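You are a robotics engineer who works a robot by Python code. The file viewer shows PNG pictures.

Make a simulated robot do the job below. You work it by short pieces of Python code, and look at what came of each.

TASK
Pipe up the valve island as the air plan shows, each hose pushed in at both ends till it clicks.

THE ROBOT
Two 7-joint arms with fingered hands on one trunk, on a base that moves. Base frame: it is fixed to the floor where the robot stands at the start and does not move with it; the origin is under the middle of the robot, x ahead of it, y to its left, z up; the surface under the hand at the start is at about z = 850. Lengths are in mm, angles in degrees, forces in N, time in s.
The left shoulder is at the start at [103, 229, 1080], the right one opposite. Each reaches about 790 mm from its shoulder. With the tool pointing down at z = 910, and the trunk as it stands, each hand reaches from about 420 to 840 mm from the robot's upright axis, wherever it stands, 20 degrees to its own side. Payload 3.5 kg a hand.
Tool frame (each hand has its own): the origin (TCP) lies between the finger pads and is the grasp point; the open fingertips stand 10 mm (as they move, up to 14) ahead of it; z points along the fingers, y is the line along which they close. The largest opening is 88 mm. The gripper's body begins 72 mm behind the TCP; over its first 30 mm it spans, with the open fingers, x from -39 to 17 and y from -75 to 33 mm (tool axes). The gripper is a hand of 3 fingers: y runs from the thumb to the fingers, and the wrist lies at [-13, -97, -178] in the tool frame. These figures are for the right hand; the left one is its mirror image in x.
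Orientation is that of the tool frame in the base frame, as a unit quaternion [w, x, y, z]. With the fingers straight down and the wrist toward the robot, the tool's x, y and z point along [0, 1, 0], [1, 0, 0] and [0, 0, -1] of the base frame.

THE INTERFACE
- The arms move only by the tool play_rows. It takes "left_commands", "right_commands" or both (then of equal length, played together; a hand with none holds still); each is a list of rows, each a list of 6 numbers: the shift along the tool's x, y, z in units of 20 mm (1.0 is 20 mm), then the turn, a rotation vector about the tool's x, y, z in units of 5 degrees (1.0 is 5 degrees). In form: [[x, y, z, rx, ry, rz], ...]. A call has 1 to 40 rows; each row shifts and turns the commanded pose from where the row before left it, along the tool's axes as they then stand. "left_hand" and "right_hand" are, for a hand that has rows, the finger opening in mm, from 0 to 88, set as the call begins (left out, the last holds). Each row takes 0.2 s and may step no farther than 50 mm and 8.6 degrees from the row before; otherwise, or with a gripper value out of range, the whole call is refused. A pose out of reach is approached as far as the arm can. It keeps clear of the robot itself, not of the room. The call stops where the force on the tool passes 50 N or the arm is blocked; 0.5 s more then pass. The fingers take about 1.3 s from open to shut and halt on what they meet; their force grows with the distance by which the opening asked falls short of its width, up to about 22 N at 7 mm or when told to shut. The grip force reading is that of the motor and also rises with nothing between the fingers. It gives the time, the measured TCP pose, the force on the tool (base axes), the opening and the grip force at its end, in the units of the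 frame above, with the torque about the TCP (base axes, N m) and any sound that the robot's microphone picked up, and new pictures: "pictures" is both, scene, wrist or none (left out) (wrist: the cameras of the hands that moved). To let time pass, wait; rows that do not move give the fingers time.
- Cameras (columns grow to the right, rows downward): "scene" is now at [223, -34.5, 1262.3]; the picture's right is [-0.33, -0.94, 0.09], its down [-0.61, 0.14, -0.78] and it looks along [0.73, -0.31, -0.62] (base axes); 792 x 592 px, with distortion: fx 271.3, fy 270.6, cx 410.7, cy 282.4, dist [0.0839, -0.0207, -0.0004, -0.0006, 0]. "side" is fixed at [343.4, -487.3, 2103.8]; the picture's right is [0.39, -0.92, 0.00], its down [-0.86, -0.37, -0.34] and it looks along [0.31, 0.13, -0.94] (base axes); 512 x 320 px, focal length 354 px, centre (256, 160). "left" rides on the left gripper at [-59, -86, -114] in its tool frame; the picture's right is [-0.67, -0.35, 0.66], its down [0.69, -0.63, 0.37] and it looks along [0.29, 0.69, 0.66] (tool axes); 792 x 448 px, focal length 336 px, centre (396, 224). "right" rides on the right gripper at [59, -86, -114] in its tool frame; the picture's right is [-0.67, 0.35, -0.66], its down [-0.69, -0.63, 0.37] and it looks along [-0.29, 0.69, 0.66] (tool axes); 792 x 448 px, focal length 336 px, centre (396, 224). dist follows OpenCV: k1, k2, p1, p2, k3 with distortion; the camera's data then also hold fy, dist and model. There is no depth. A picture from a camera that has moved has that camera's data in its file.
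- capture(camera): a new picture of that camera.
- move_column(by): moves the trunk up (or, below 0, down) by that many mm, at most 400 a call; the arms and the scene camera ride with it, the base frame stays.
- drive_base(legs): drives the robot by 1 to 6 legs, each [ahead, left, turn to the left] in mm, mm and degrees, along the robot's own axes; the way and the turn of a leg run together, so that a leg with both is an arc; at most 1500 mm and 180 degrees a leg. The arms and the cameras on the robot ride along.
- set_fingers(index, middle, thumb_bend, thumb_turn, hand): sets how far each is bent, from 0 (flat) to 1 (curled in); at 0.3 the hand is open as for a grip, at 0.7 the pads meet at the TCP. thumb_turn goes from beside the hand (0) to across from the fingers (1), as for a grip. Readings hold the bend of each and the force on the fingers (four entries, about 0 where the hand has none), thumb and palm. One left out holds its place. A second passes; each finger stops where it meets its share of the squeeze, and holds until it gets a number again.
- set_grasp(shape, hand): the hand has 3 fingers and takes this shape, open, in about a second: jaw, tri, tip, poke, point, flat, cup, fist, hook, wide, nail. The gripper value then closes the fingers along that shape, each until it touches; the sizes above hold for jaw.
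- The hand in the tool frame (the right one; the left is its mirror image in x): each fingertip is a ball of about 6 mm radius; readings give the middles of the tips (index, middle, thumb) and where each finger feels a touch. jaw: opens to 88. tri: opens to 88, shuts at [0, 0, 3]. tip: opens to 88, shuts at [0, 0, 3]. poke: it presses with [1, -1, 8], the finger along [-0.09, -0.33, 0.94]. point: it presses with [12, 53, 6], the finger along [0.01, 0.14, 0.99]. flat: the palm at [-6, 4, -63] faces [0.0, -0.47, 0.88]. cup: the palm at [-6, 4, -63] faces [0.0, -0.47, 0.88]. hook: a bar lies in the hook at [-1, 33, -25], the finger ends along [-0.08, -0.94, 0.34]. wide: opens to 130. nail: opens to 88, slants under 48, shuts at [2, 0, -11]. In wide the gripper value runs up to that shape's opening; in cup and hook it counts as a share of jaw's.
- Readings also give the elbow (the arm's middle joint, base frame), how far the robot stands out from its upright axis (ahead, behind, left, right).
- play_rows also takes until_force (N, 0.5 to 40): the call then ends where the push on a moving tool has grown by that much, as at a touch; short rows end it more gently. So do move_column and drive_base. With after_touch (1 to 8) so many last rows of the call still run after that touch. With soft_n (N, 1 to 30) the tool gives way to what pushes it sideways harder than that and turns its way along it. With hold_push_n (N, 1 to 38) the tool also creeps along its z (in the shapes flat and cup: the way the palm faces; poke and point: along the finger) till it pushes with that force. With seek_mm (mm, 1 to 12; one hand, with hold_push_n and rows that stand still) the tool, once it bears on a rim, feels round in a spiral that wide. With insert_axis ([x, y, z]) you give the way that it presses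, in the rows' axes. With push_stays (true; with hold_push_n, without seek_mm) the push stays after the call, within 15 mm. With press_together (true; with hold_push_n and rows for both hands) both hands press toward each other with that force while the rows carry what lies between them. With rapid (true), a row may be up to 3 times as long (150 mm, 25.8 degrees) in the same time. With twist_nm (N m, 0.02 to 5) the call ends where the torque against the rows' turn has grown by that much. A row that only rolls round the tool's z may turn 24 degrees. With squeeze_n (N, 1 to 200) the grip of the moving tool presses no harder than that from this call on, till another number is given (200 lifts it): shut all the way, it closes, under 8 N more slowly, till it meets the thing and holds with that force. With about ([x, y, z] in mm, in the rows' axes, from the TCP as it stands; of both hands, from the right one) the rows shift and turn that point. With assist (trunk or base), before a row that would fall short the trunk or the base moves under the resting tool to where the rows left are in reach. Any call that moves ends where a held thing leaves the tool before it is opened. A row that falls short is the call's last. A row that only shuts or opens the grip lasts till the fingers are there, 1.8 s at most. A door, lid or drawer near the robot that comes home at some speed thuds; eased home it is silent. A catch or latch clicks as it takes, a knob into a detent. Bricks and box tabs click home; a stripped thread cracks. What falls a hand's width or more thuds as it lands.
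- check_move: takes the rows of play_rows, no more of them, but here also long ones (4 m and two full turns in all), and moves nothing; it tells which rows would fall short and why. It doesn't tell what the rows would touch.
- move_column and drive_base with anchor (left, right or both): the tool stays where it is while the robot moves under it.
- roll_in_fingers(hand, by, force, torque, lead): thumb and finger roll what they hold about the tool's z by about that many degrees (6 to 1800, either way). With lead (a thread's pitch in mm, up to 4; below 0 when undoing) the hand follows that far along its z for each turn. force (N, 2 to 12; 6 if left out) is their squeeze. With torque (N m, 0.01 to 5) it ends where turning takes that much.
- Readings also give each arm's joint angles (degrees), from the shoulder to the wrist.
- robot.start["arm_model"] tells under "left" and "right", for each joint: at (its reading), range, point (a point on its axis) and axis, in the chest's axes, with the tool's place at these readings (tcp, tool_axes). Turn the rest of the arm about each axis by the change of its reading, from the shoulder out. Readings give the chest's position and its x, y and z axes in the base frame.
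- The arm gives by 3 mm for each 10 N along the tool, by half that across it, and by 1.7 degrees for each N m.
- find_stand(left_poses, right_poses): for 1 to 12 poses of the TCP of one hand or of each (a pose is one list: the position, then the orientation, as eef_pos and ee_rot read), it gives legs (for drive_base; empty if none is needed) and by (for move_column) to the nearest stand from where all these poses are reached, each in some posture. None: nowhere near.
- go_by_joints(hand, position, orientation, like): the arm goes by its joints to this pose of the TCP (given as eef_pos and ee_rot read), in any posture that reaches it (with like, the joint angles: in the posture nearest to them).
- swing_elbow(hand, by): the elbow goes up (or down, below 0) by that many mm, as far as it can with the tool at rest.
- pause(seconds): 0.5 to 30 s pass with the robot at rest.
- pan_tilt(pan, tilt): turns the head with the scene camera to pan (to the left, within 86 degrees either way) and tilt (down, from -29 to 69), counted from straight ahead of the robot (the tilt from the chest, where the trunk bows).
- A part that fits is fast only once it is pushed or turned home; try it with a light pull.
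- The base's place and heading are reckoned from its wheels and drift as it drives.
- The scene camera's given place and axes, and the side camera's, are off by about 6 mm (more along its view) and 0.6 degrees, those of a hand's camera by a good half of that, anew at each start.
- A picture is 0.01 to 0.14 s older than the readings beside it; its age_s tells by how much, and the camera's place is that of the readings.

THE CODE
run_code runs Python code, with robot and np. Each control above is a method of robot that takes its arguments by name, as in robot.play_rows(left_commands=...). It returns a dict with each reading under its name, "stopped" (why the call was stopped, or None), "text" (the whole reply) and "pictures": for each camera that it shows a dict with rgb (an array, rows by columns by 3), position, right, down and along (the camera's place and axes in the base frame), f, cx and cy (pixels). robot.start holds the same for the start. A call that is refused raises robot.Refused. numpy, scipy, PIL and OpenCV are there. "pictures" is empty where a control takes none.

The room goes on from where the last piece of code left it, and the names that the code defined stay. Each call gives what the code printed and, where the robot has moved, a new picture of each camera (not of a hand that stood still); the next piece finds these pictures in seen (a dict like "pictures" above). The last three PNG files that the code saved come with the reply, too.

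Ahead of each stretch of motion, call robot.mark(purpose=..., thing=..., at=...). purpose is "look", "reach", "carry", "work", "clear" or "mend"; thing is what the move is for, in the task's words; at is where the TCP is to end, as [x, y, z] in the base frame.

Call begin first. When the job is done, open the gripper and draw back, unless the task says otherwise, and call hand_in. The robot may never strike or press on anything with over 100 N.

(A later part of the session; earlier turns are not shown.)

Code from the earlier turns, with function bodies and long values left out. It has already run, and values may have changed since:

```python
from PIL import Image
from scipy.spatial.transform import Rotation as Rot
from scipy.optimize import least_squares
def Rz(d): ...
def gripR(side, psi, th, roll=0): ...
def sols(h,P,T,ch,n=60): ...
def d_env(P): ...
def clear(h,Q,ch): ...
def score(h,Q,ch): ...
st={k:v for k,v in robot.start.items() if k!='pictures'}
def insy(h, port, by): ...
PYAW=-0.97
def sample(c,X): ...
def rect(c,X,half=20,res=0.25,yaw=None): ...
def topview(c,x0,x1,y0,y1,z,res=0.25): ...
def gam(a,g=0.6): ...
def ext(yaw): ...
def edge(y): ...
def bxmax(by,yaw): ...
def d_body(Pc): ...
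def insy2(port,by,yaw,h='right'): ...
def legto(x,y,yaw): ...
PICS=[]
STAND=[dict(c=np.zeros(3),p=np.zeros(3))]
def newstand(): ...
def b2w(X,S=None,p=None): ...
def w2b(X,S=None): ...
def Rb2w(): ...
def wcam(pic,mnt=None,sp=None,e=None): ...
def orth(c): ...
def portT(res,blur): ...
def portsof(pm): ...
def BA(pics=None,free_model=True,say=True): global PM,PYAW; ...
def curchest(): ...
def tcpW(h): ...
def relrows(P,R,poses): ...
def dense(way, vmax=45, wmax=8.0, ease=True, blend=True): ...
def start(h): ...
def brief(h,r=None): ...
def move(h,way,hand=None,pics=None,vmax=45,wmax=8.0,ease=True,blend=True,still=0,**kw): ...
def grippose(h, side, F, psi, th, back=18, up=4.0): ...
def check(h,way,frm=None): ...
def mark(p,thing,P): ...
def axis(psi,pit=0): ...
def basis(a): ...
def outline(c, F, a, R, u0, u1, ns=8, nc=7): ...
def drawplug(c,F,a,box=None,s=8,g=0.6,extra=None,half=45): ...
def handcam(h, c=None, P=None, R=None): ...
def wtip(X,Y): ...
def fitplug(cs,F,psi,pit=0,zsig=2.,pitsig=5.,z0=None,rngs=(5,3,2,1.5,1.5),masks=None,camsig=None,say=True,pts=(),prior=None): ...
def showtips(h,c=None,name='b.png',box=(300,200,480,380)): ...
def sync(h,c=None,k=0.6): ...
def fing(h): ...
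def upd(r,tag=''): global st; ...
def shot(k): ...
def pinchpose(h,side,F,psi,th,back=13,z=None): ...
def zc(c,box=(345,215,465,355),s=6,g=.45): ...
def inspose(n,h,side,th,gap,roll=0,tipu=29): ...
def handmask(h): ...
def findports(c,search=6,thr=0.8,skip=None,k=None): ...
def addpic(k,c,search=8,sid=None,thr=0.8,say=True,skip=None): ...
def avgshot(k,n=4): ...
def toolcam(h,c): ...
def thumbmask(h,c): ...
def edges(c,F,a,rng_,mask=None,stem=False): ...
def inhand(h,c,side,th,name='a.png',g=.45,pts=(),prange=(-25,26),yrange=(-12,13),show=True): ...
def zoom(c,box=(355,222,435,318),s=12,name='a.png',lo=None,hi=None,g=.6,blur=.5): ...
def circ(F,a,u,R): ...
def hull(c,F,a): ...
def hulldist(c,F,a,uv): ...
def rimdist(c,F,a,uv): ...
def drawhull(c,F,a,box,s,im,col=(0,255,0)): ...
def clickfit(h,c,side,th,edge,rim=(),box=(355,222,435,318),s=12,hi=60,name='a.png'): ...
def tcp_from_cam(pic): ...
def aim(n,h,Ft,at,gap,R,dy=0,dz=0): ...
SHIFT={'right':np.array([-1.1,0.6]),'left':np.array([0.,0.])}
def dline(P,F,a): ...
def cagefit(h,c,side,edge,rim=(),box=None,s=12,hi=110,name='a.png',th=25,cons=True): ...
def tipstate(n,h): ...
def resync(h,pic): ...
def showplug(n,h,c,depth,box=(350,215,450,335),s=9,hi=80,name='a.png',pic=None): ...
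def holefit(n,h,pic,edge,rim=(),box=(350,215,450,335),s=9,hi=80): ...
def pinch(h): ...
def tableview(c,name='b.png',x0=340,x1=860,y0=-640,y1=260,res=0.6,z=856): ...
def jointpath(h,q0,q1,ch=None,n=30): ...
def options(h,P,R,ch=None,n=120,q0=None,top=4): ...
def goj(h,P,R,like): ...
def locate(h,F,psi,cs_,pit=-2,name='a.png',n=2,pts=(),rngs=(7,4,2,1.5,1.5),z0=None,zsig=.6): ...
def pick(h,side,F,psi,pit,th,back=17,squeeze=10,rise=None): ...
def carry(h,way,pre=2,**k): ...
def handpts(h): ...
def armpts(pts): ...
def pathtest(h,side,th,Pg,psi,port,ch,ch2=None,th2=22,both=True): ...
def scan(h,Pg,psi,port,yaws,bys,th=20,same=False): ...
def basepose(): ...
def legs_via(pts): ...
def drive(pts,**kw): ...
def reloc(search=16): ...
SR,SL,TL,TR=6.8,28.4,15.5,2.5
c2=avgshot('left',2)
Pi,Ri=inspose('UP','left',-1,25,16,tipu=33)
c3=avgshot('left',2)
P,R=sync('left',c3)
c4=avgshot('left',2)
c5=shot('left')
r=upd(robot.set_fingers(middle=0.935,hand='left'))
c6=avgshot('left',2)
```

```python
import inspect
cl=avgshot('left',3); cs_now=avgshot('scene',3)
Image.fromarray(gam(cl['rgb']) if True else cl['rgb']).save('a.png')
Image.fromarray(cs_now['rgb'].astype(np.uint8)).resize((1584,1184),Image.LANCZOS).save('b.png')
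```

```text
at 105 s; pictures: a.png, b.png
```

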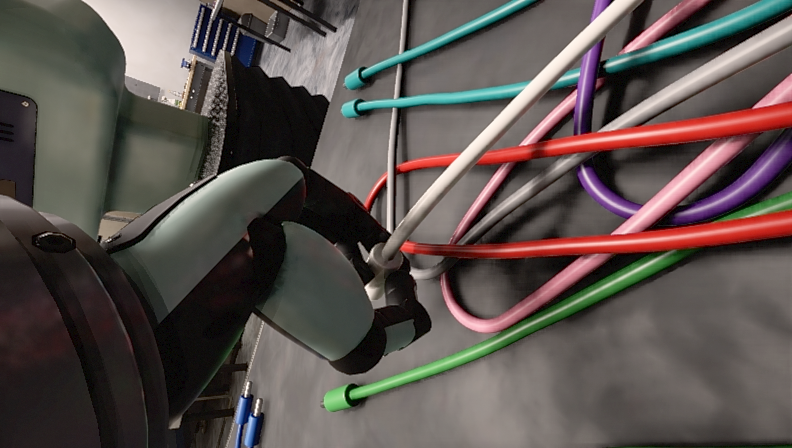

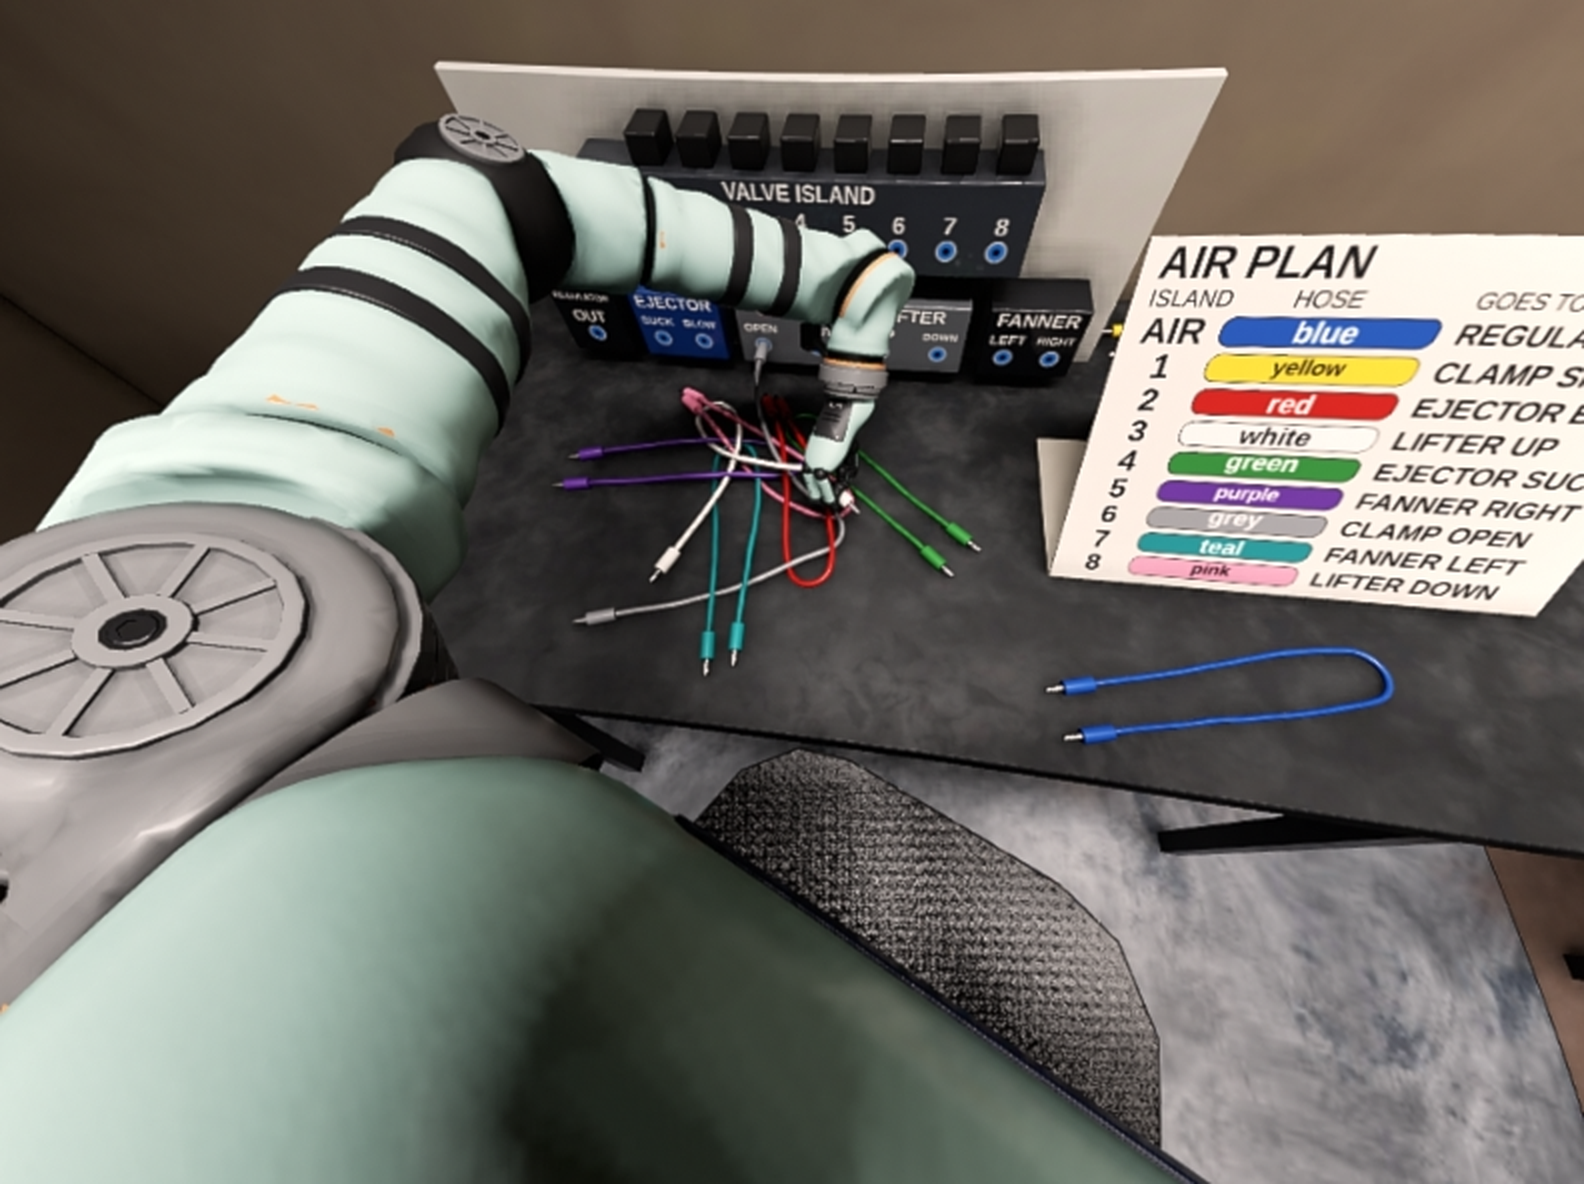

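```python
h='left'
sync(h,shot(h))
r=upd(robot.play_rows(left_commands=[[0]*6]*3,left_hand=4)); brief(h,r); fing(h)
c=avgshot(h,3); zoom(c,(334,208,444,330),9,'a.png',hi=200)
print({k:v for k,v in st.items() if k.startswith('left')})
```

```text
left t=106.4 P=[ 613.6 -288.4  881.3] F=[ 1.   0.3 -0.6] M=[ 0.01 -0.04 -0.01] w=2.5 g=0.2 q=[ 81  54 -94  81 -88 105  -6] el=[ 574.  -79. 1188.] err=[ 0.2 -0.2 -0.2] 0.0deg
   left_mean force : [0.39, 0.29, -0.24]
   left_touch : [[-2.2, 10.4, -8.7], [6.0, 8.9, -20.6], None]
   right_mean force : [0.28, 0.07, -0.12]
   left joints allow a turn about the tool's z of : [140.0, -130.0]
  tips [[-1.9, 9.1, -7.5], [8.0, -4.1, -39.6], [-1.6, -7.1, -12.4]] ff [3.9, 3.7, 0.0, 0.0, 0.0, 0.0] touch [[-2.2, 10.4, -8.7], [6.0, 8.9, -20.6], None]
{'left_eef_pos': [613.0, -284.6, 881.3], 'left_ee_rot': [-0.094, -0.544, 0.831, -0.071], 'left_ft_force': [1.0, 0.3, -0.6], 'left_mean force': [0.39, 0.29, -0.24], 'left_moment': [0.01, -0.04, -0.01], 'left_gripper_width': 2.5, 'left_grip_force': 0.2, 'left_shape': 'nail', 'left_bend': [0.73, 0.93, 0.5, 1.0], 'left_finger forces': [3.9, 3.7, 0.0, 0.0, 0.0, 0.0], 'left_fingertips': [[-1.9, 9.1, -7.5], [8.0, -4.1, -39.6], [-1.6, -7.1, -12.4]], 'left_touch': [[-2.2, 10.4, -8.7], [6.0, 8.9, -20.6], None], 'left_joint angles': [80.6, 54.4, -94.1, 80.9, -87.7, 104.6, -5.5], 'left_elbow': [571.3, -75.4, 1187.5], "left joints allow a turn about the tool's z of": [140.0, -130.0]}
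at 107 s; pictures: scene, side, a.png
```

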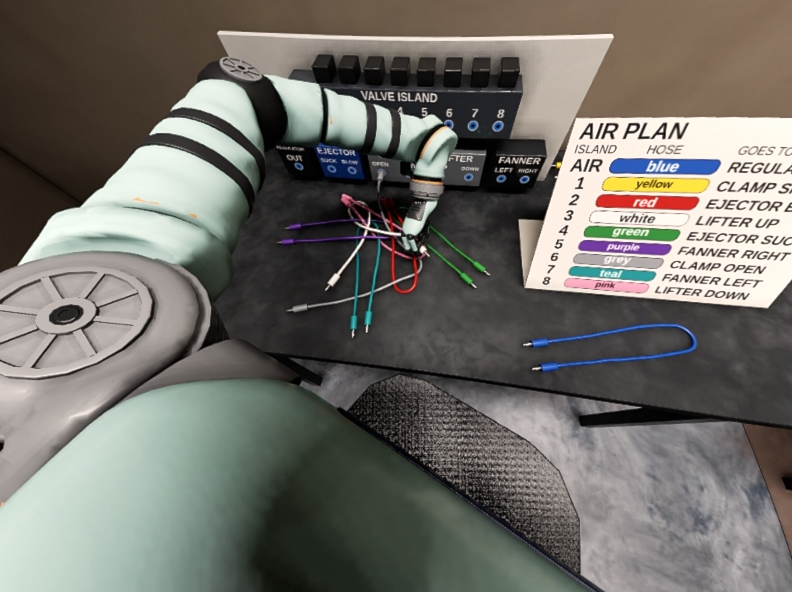

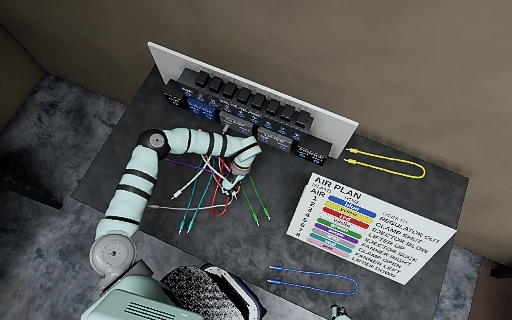

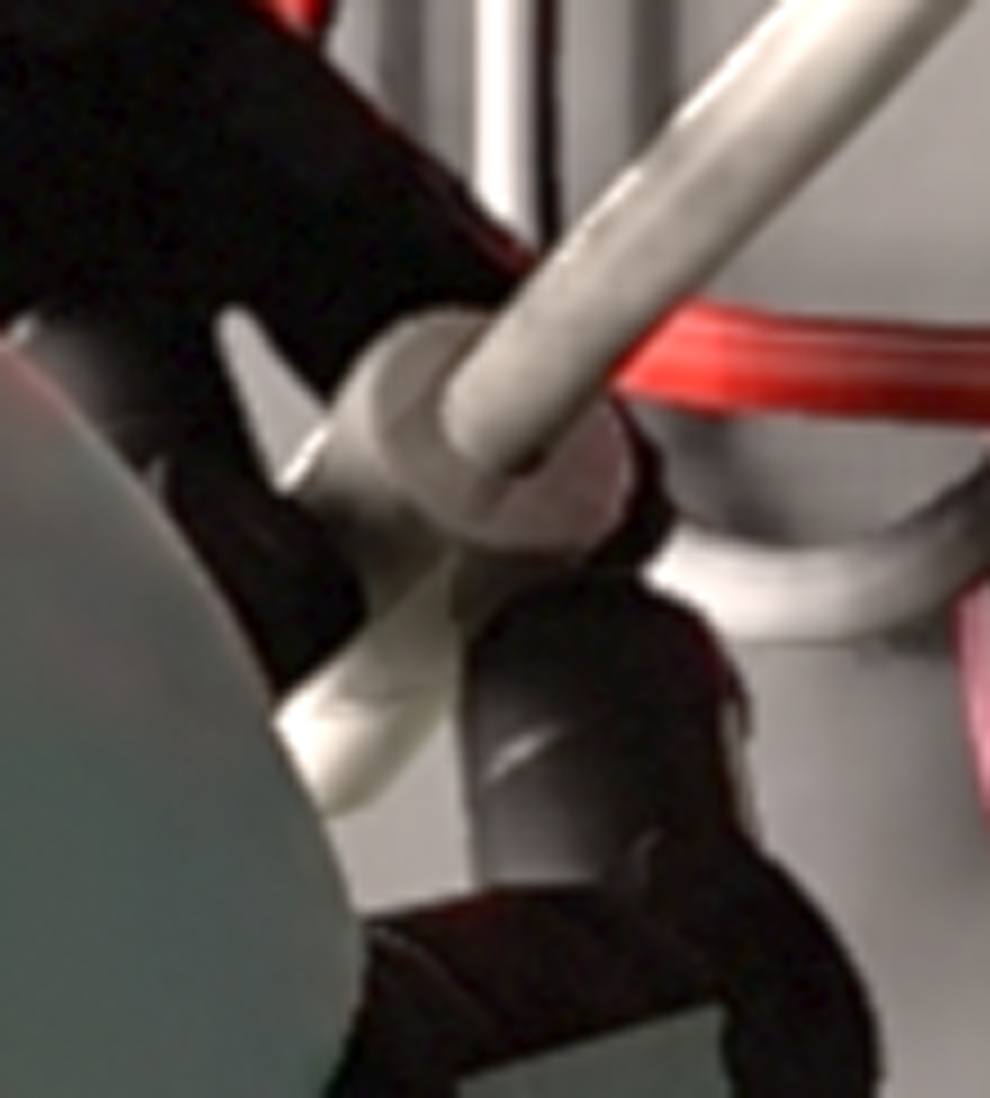

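```python
mark('mend','white hose',tcpW(h)[0])
r=upd(robot.play_rows(left_commands=[[0]*6]*2,left_hand=0)); brief(h,r); fing(h); print(st['left_bend'])
t=st.get('left_touch')
if t and t[1] and abs(t[1][1])<5:
    r=upd(robot.play_rows(left_commands=[[0]*6]*2,left_hand=4)); brief(h,r); fing(h); print(st['left_bend'])
c=avgshot(h,3); _=zoom(c,(334,208,444,330),9,'a.png',hi=200)
```

```text
left t=107.5 P=[ 613.7 -288.3  881.3] F=[ 0.4 -0.2  0.2] M=[-0.03  0.    0.01] w=0.1 g=21.9 q=[ 81  54 -94  81 -88 105  -6] el=[ 574.  -79. 1188.] err=[ 0.3 -0.1 -0.2] 0.0deg
   left_mean force : [0.28, 0.56, -0.25]
   left_touch : [None, [5.1, 4.6, -22.9], None]
   right_mean force : [-0.12, -0.05, 0.28]
   left joints allow a turn about the tool's z of : [140.0, -130.0]
  tips [[-3.6, 1.8, -11.2], [6.9, -2.2, -43.1], [-3.5, -5.3, -12.0]] ff [0.1, 5.9, 0.0, 0.0, 0.0, 0.0] touch [None, [5.1, 4.6, -22.9], None]
[0.76, 0.96, 0.54, 1.0]
left t=108.8 P=[ 613.7 -288.3  881.3] F=[-0.1  0.6  1.1] M=[-0.03  0.    0.  ] w=5.4 g=0.1 q=[ 81  54 -94  81 -88 105  -6] el=[ 574.  -79. 1188.] err=[ 0.3 -0.1 -0.2] 0.0deg
   left_mean force : [0.27, 0.47, -0.24]
   left_touch : [[-2.2, 12.9, -9.1], [6.3, 12.7, -20.2], None]
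   right_mean force : [0.02, 0.0, 0.03]
   left joints allow a turn about the tool's z of : [140.0, -130.0]
  tips [[-1.5, 10.9, -9.5], [7.1, -3.1, -40.1], [-2.2, -9.2, -11.2]] ff [12.7, 12.7, 0.0, 0.1, 0.0, 0.0] touch [[-2.2, 12.9, -9.1], [6.3, 12.7, -20.2], None]
[0.73, 0.93, 0.51, 1.0]
at 109 s; pictures: scene, side, a.png
```

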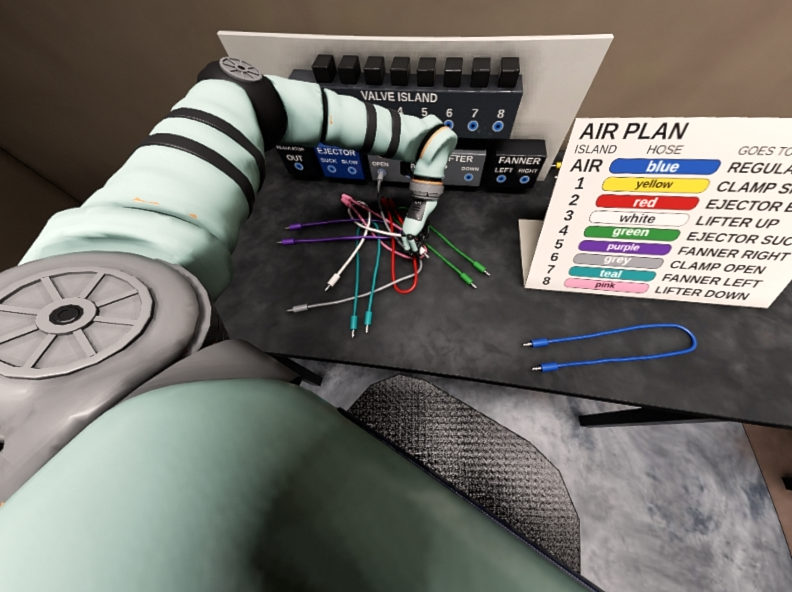

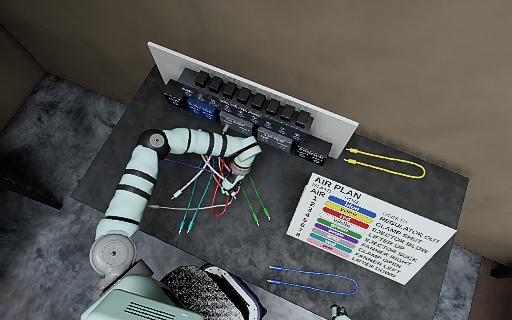

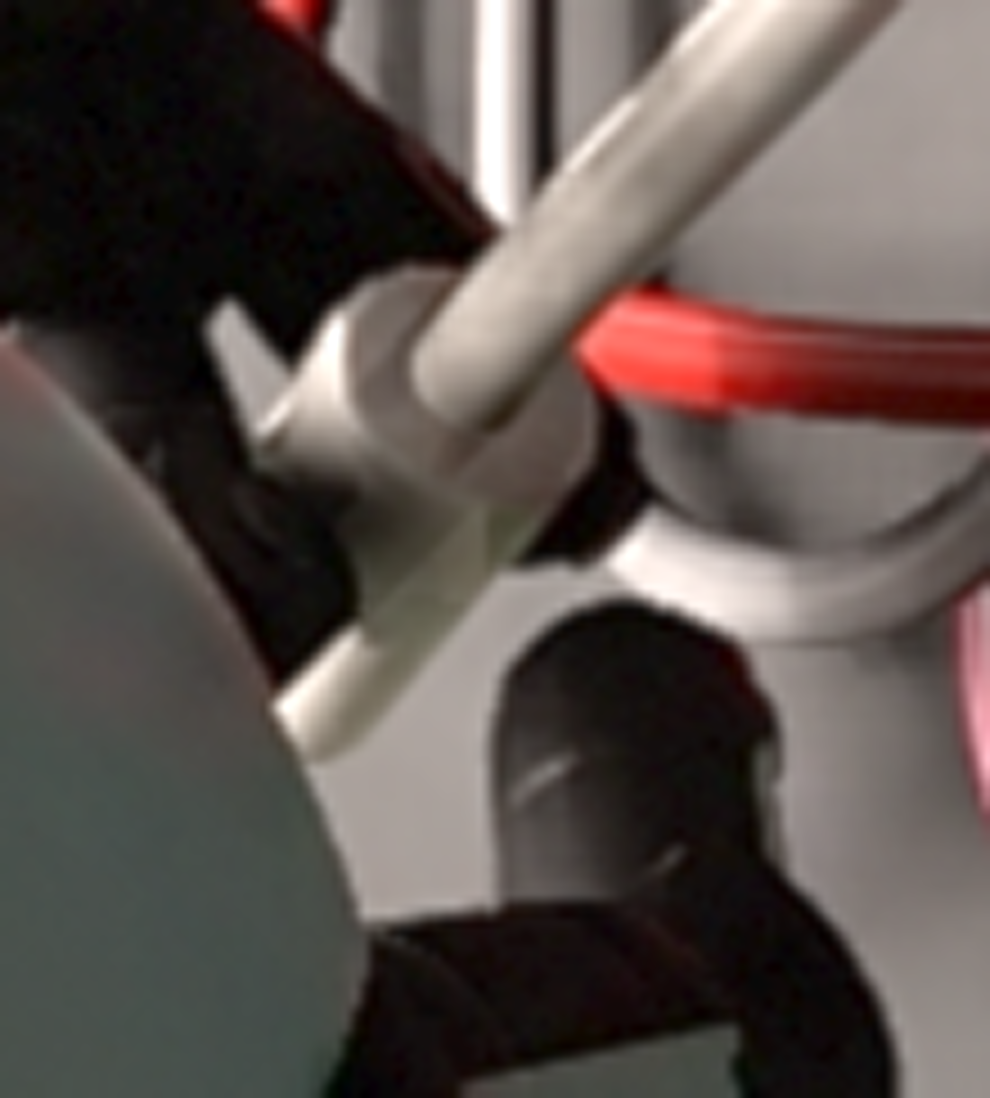

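```python
def handfit(h,c,side,edge,rim=(),box=None,s=9,hi=200,name='a.png',th=25,x0=None,tsig=.8,shsig=.7,g=.5,front=()):
    G=gripR(side,0,th); ct=handcam(h,c,np.zeros(3),G); t=[G@np.array(p) for p in (st.get(h+'_touch') or []) if p]
    e=np.array(edge)/s+box[:2]; rm=np.array(rim).reshape(-1,2)/s+box[:2]
    def f(x):
        a=axis(x[3],x[4]); return np.concatenate([hulldist(ct,x[:3],a,e+x[5:])/.4,rimdist(ct,x[:3],a,rm+x[5:])/.5 if len(rm) else [],(x[5:]-SHIFT[h])/shsig,[(dline(p,x[:3],a)-6.5)/tsig for p in t]])
    m=np.mean(t,0) if t else G@[0,0,-15.]
    o=least_squares(f,np.r_[m+[13,0,0],0,0,SHIFT[h]] if x0 is None else x0); x=o.x; a=axis(x[3],x[4]); C=np.linalg.inv(o.jac.T@o.jac); sd_=np.sqrt(np.diag(C))
    J=np.c_[np.eye(3),TL*(axis(x[3]+1,x[4])-a),TL*(axis(x[3],x[4]+1)-a),np.zeros((3,2))]
    print('front',(G.T@x[:3]).round(1),'+-',sd_[:3].round(1),'yaw %.1f+-%.1f theta %.1f+-%.1f'%(x[3],sd_[3],th-x[4],sd_[4]),'shift',x[5:].round(1),'tip',(G.T@(x[:3]+TL*a)).round(1),'+-',np.sqrt(np.diag(J@C@J.T)).round(1)); print('  res',o.fun.round(1),'touch along',[round(float((x[:3]-p)@a),1) for p in t])
    ct['cx']-=x[5]; ct['cy']-=x[6]
    Image.fromarray(drawhull(ct,x[:3],a,box,s,zoom(c,box,s,None,hi=hi,g=g))).save(name); return G.T@x[:3],G.T@a
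LB=(334,208,444,330)
c=avgshot(h,5)
Ft,at=handfit(h,c,-1,[(325,328),(295,378),(265,428),(385,275),(430,264),(596,400),(590,450),(552,505),(500,572),(440,655),(385,725),(325,763)],[(350,340),(358,400),(395,455),(450,495),(510,510)],LB)
```

```text
front [16.9 14.6 -7.7] +- [0.6 0.6 0.5] yaw -15.0+-0.6 theta 25.6+-0.7 shift [ 0.1 -0.1] tip [30.4 18.6 -1.2] +- [0.6 0.6 0.7]
  res [ 1.8  1.3  0.9 -0.2  0.2 -0.2 -0.7 -0.5 -0.3  1.   1.2 -0.3 -2.1 -1.5 -0.6  0.9  2.2  0.2 -0.2  1.4  0.6] touch along [17.7, 15.0]
at 109 s; pictures: a.png
```

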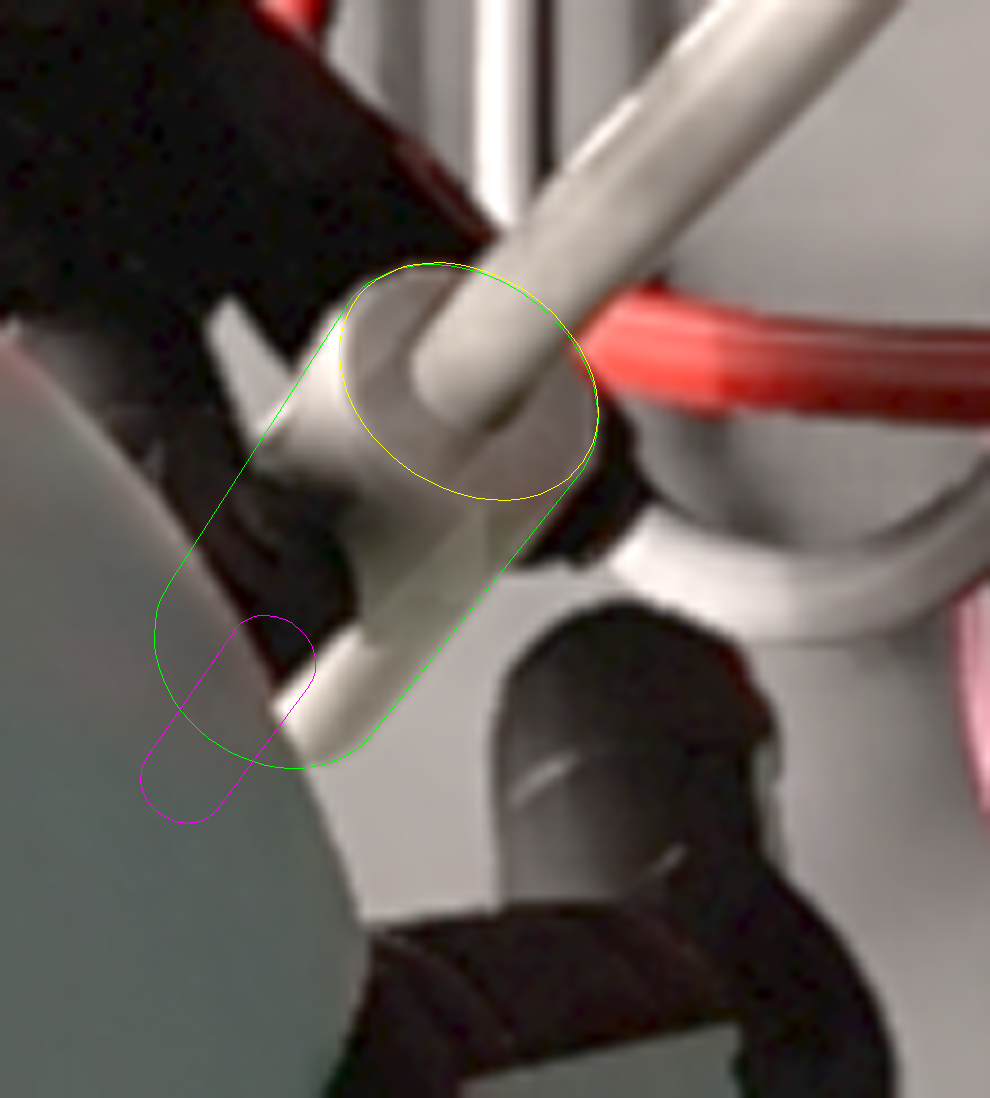

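```python
def Rfor(at,side,psi=None,pit=0,roll=0):
    psi=PYAW if psi is None else psi
    th=np.degrees(np.arcsin(at[2])); G=gripR(side,0,th); v=G@at; yw=np.degrees(np.arctan2(v[1],v[0])); R=Rz(-yw)@G
    v=R@at; R=Rot.align_vectors([[1,0,0]],[v])[0].as_matrix()@R
    return Rz(psi)@Rot.from_euler('y',-pit,degrees=True).as_matrix()@Rot.from_euler('x',roll,degrees=True).as_matrix()@R
Ri=Rfor(at,-1); print(Ri@at)
Pi,_=aim('UP',h,Ft,at,14,Ri); Pe,_=aim('UP',h,Ft,at,-16,Ri)
way=[(np.array([650,-325,900.]),gripR(-1,-66,25)),(np.array([700,-328,915.]),gripR(-1,-22,25)),(Pi,Ri)]
print(Pi,check(h,way+[(Pe,Ri)]))
Q,pts=sols(h,Pe,Ri,curchest()); print([ (q.round(),np.round([a[0] for a in clear(h,q[None],curchest())])) for q in Q[np.argsort(-score(h,Q,curchest()))[:3]]])
```

```text
[ 1.   -0.02 -0.  ]
[ 780.8  -303.57  888.52] ('every row is in reach', 17)
[(array([ 64.,  62., -74.,  82.,  78., -33.,  -9.]), array([ 95.,  13., 303.])), (array([ 67.,  63., -78.,  82.,  78., -31.,  -8.]), array([ 95.,  13., 303.])), (array([ 49.,  54., -45.,  82.,  75., -50., -16.]), array([101.,  13., 289.]))]
at 109 s; pictures: scene, side
```

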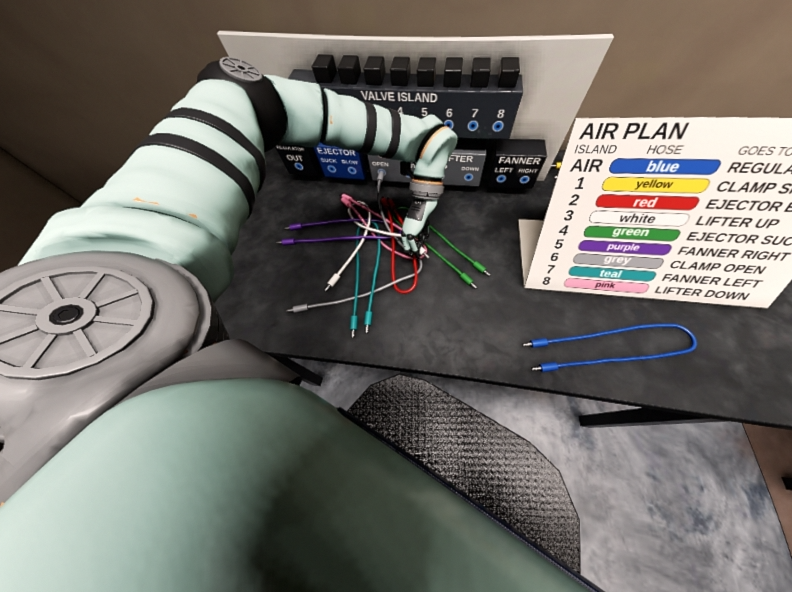

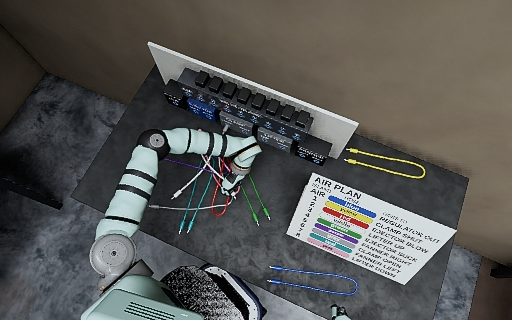

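```python
way[1]=(np.array([700,-325,905.]),gripR(-1,-22,25))
mark('carry','white hose',Pi)
r=carry(h,way,pre=0,vmax=30,wmax=7.5)
c=avgshot(h,4); pic=addpic(h,c); BA([p for p in PICS if p['s']==len(STAND)-1],free_model=False); resync(h,pic)
Image.fromarray(drawhull(handcam(h,c,np.zeros(3),np.eye(3)),Ft,at,LB,9,zoom(c,LB,9,None,hi=200,g=.5))).save('a.png')
tipstate('UP',h)
```

```text
rows 19
left t=113.2 P=[ 782.7 -303.3  889.7] F=[0.3 2.2 0.2] M=[ 0.02 -0.02 -0.06] w=4.9 g=0.0 q=[  64   66  -76   92 -129   34  165] el=[ 546.    2. 1156.] err=[1.9 0.3 1.2] 0.2deg
   left_touch : [[-2.2, 6.2, -11.2], [6.3, 4.5, -21.2], [0.8, -4.8, -11.4]]
   left joints allow a turn about the tool's z of : [270.0, -20.0]
  tips [[-3.0, 7.5, -11.6], [7.7, -3.2, -38.6], [-2.2, -9.2, -11.2]] ff [4.4, 4.9, 0.0, 0.0, 1.5, 0.0] touch [[-2.2, 6.2, -11.2], [6.3, 4.5, -21.2], [0.8, -4.8, -11.4]]
left 4 ports; offset [-0.  -1.1 -1. ] spread [0.  0.4 0.2] ncc 0.92 {'7': ([-1.0, -1.2], 0.92, 0.65), '8': ([-0.9, -1.0], 0.92, 1.0), 'LEFT': ([-1.2, -0.9], 0.94, 1.0), 'RIGHT': ([-1.5, -0.9], 0.95, 1.0)}
rms 0.27 panel [ 827.05   -1.04 1027.82  902.8 ] +- [0. 0. 0. 0.] pitch -49.97 stand [-0.11  1.85 -0.62] +- [0.62 0.83 0.08]
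  tip rel port [-12.3   0.9   1.1]
at 113 s; pictures: scene, left, side, a.png
```

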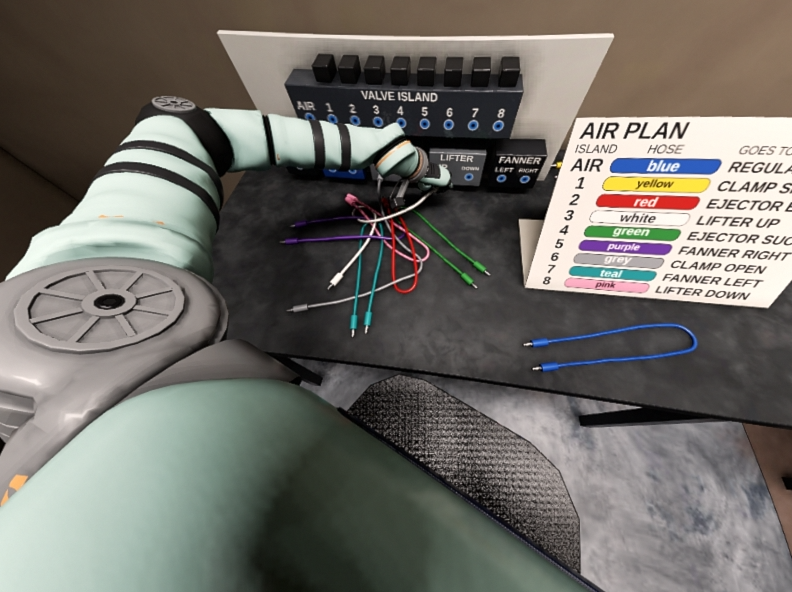

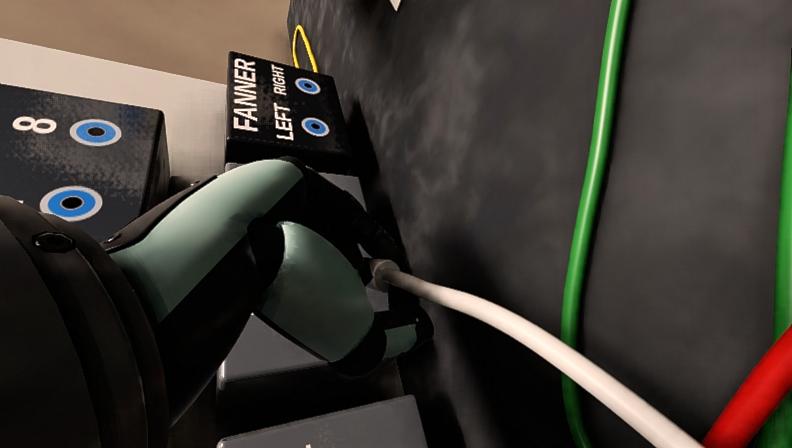

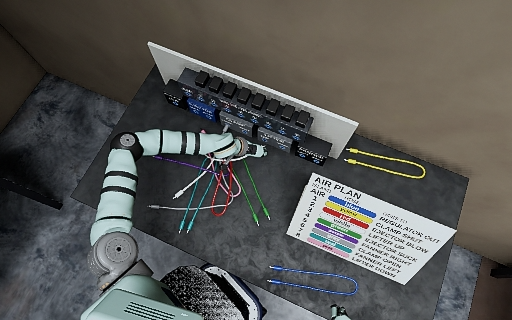

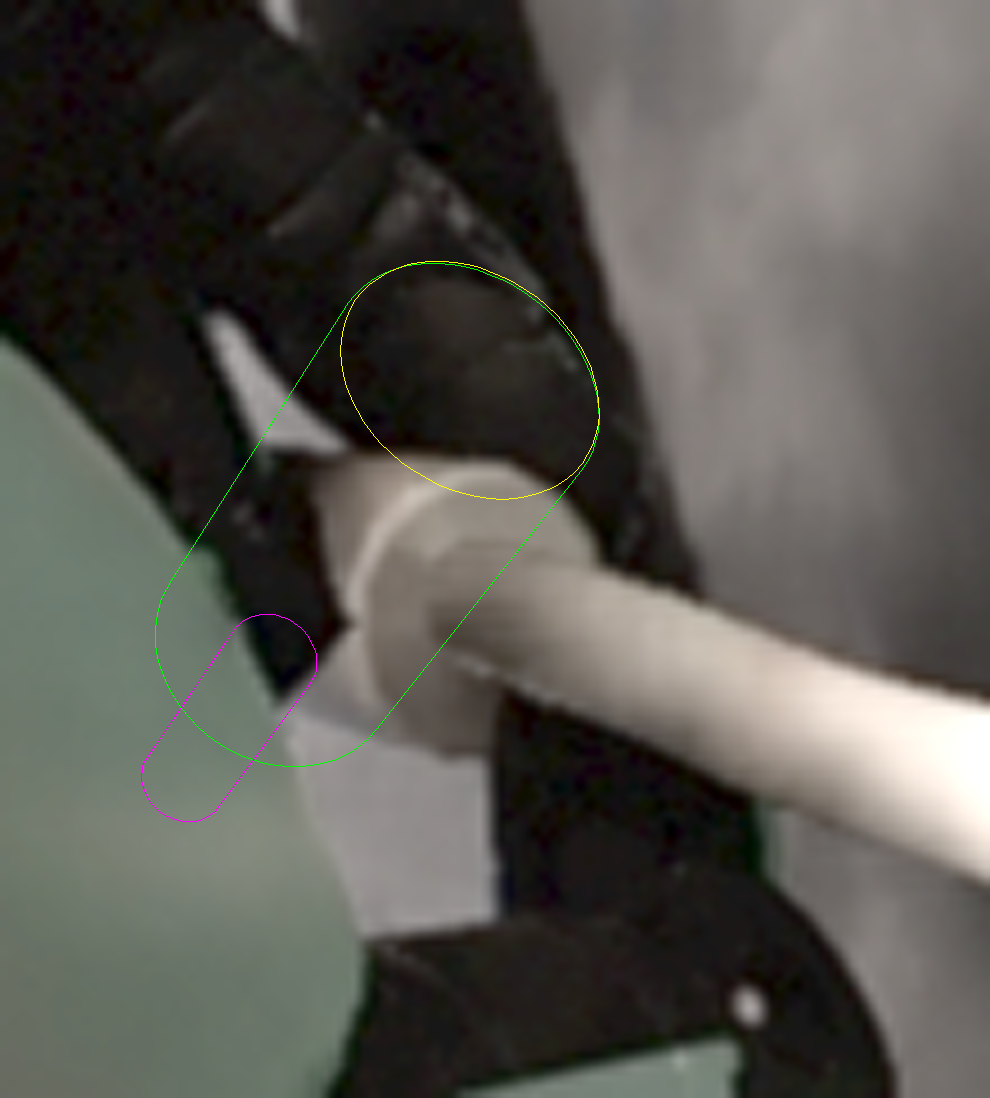

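```python
c=avgshot(h,6)
Ft,at=handfit(h,c,-1,[(350,452),(420,456),(490,464),(555,503),(595,558),(470,758),(410,740),(370,695)],[(430,492),(385,540),(364,600),(372,680)],LB,hi=140,x0=np.r_[gripR(-1,0,25)@[14,10,-12],-40,0,0,0])
P,R=start(h); a=R@at; print('world axis',a, np.degrees(np.arctan2(a[1],a[0])),np.degrees(np.arcsin(a[2]))); tipstate('UP',h)
cs_=wcam(addpic('scene',avgshot('scene',4)))
_=zoom(cs_,(330,140,490,260),7,'b.png',hi=200)
r=upd(robot.pause(seconds=0.5)); brief(h,r)
```

```text
front [15.2 24.   2.6] +- [0.9 0.9 0.7] yaw -49.3+-0.4 theta 40.4+-0.9 shift [-1.5 -0.2] tip [22.3 35.3 10.4] +- [0.9 1.  0.9]
  res [ 0.5 -1.7  2.3 -1.  -2.7  0.5  0.7 -2.   0.9 -1.2 -2.3 -1.5 -2.2 -0.3 -1.5  4.6 -1.7] touch along [27.9, 30.3, 34.7]
world axis [ 0.79 -0.56 -0.26] -35.306430838533714 -14.973136259376302
  tip rel port [-10.2 -15.9 -12.9]
scene 9 ports; offset [ 0.   0.3 -0.3] spread [0.  0.3 0.4] ncc 0.84 
left t=113.7 P=[ 782.6 -302.7  889.5] F=[-0.5 -0.5 -0.2] M=[-0.05 -0.04 -0.01] w=4.4 g=0.0 q=[  64   66  -76   92 -129   34  165] el=[ 546.    3. 1156.] err=[0.7 0.2 0.1] 0.2deg
   left_mean force : [0.09, 0.67, 0.03]
   left_touch : [[-1.5, 6.8, -11.1], [6.0, 4.1, -21.0], [1.2, -3.8, -11.9]]
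   right_mean force : [-0.26, 0.42, -0.15]
at 114 s; pictures: scene, side, a.png, b.png
```

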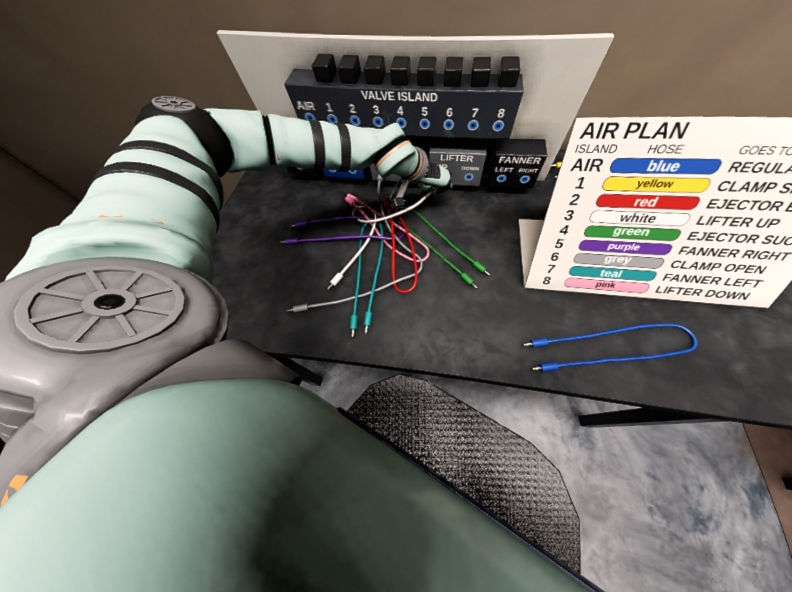

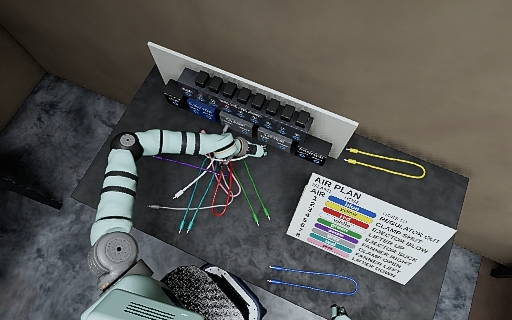

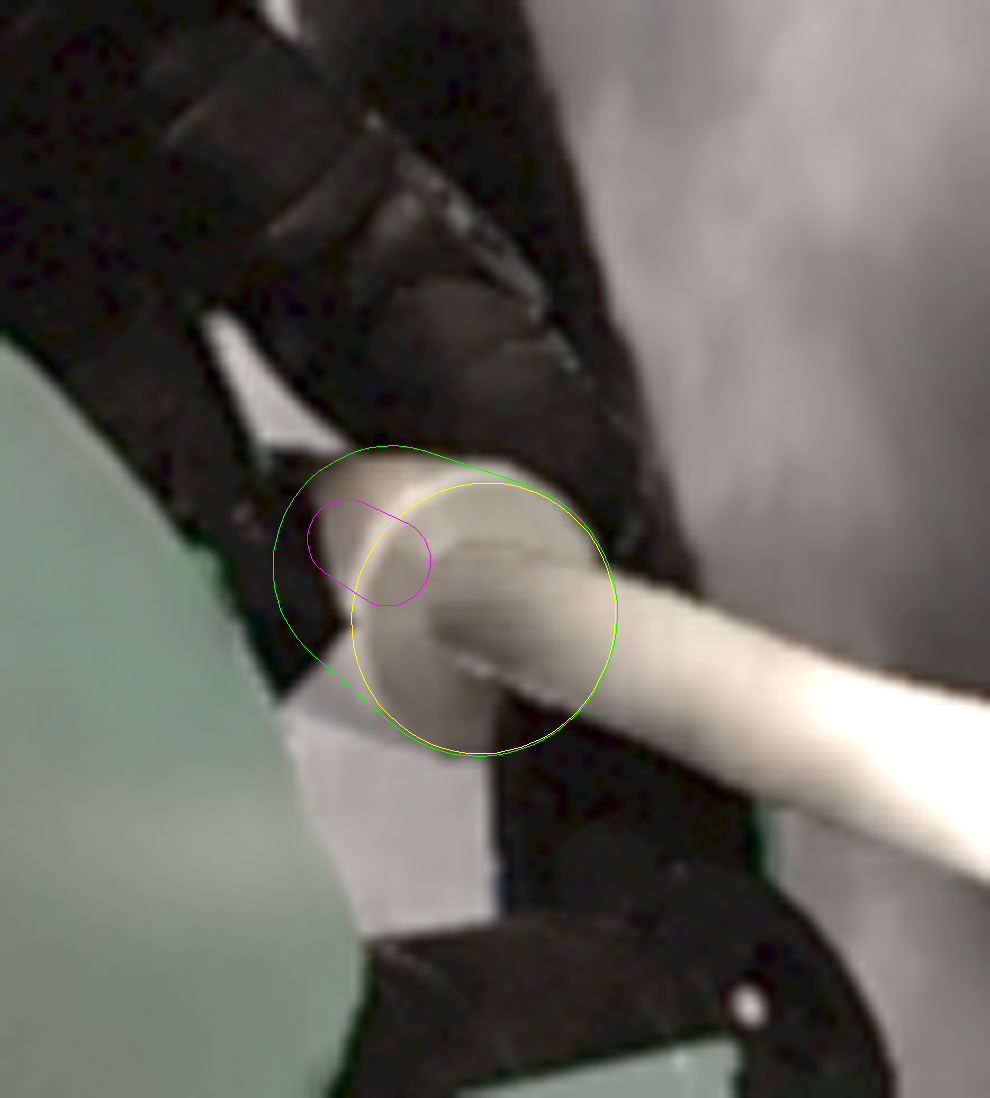

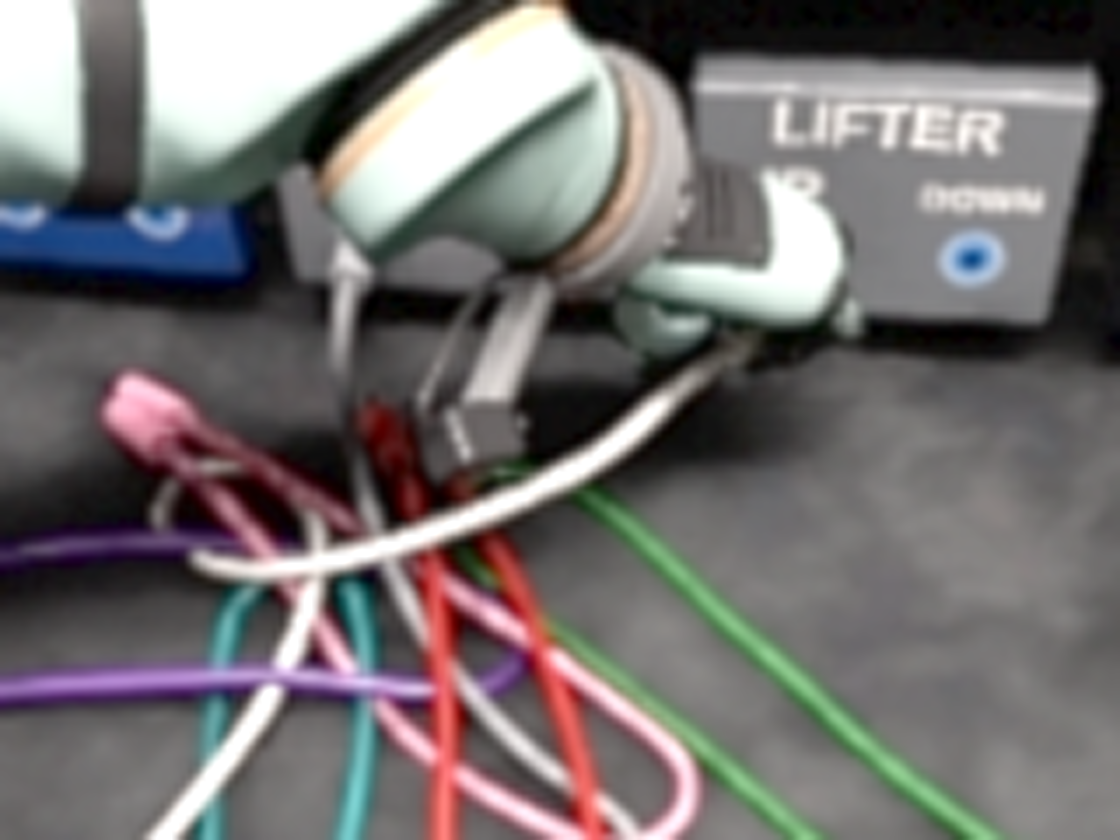

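```python
c=avgshot(h,8)
LB2=(350,240,420,310)
_=zoom(c,LB2,15,'a.png',hi=110,g=.6,blur=.4)
print(st['left_touch'],st['left_finger forces'])
```

```text
[[-1.5, 6.8, -11.1], [6.0, 4.1, -21.0], [1.2, -3.8, -11.9]] [3.8, 4.2, 0.0, 0.0, 1.6, 0.0]
at 114 s; pictures: a.png
```

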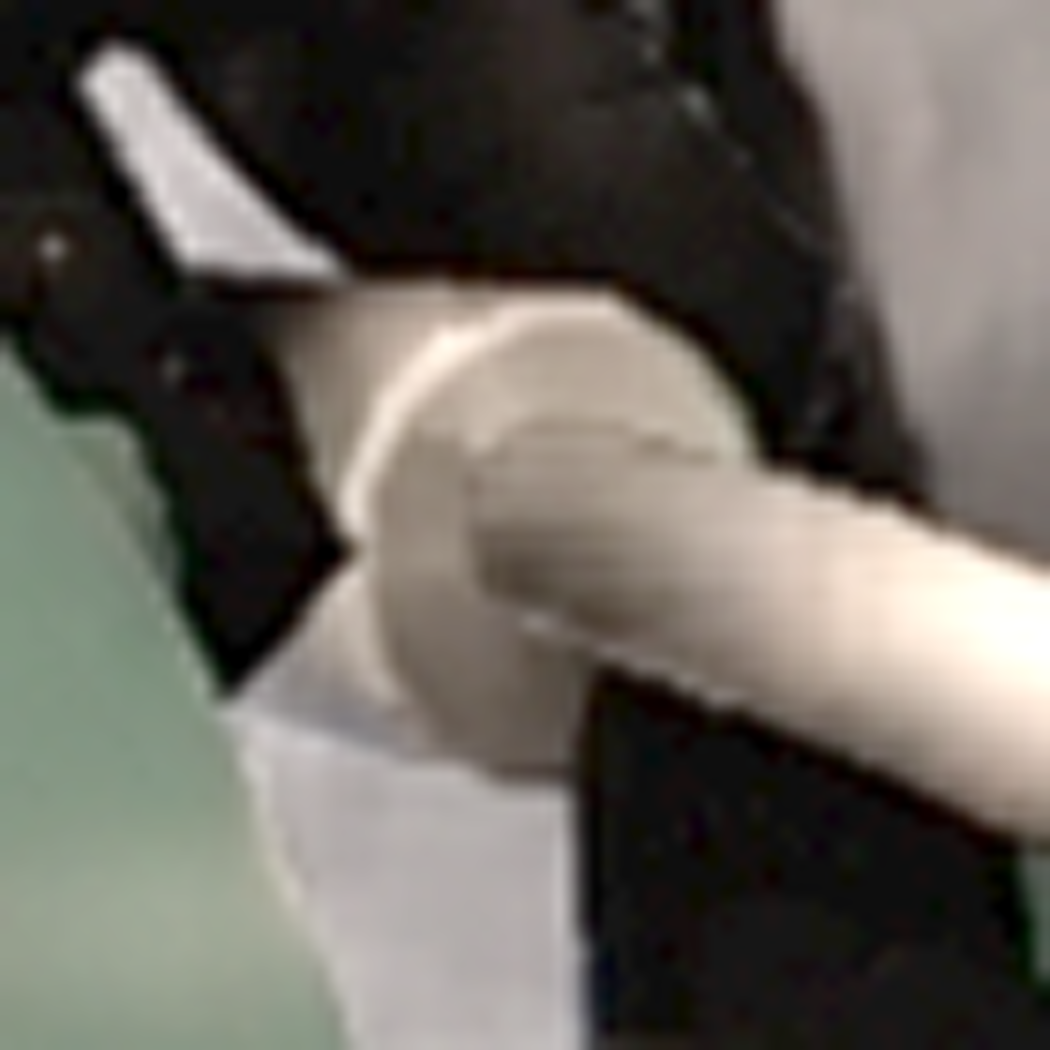

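```python
Ft,at=handfit(h,c,-1,[(205,274),(300,279),(450,283),(590,290),(680,345),(745,430),(530,785),(430,765),(330,738),(240,714)],[(510,315),(430,365),(375,460),(368,580),(395,680),(450,755),(590,295),(680,348),(742,430)],LB2,s=15,hi=110,x0=np.r_[gripR(-1,0,25)@[14,10,-12],-40,0,0,0],tsig=2)
P,R=start(h); a=R@at; print('world axis',a, np.degrees(np.arctan2(a[1],a[0])),np.degrees(np.arcsin(a[2]))); tipstate('UP',h)
box=(400,165,470,215); im=zoom(cs_,box,14,None,hi=200); Image.fromarray(drawhull(cs_,P+R@Ft,a,box,14,im)).save('b.png')
```

```text
front [ 16.8  19.6 -10.5] +- [0.7 0.6 1. ] yaw -47.5+-0.4 theta 20.6+-1.5 shift [ 0. -0.] tip [26.7 31.  -7.2] +- [0.8 0.7 1.3]
  res [-0.6 -0.4  0.5  1.  -0.8  0.4  0.4  0.4 -0.3 -1.  -0.3  0.2  0.  -0.9 -0.3  1.2  1.  -0.7 -0.3  0.  -0.   0.1  0.  -0.3] touch along [21.3, 20.6, 27.5]
world axis [ 0.83 -0.55  0.08] -33.617534434563794 4.7979215520400755
  tip rel port [-14.8 -12.7   4.8]
at 114 s; pictures: a.png, b.png
```

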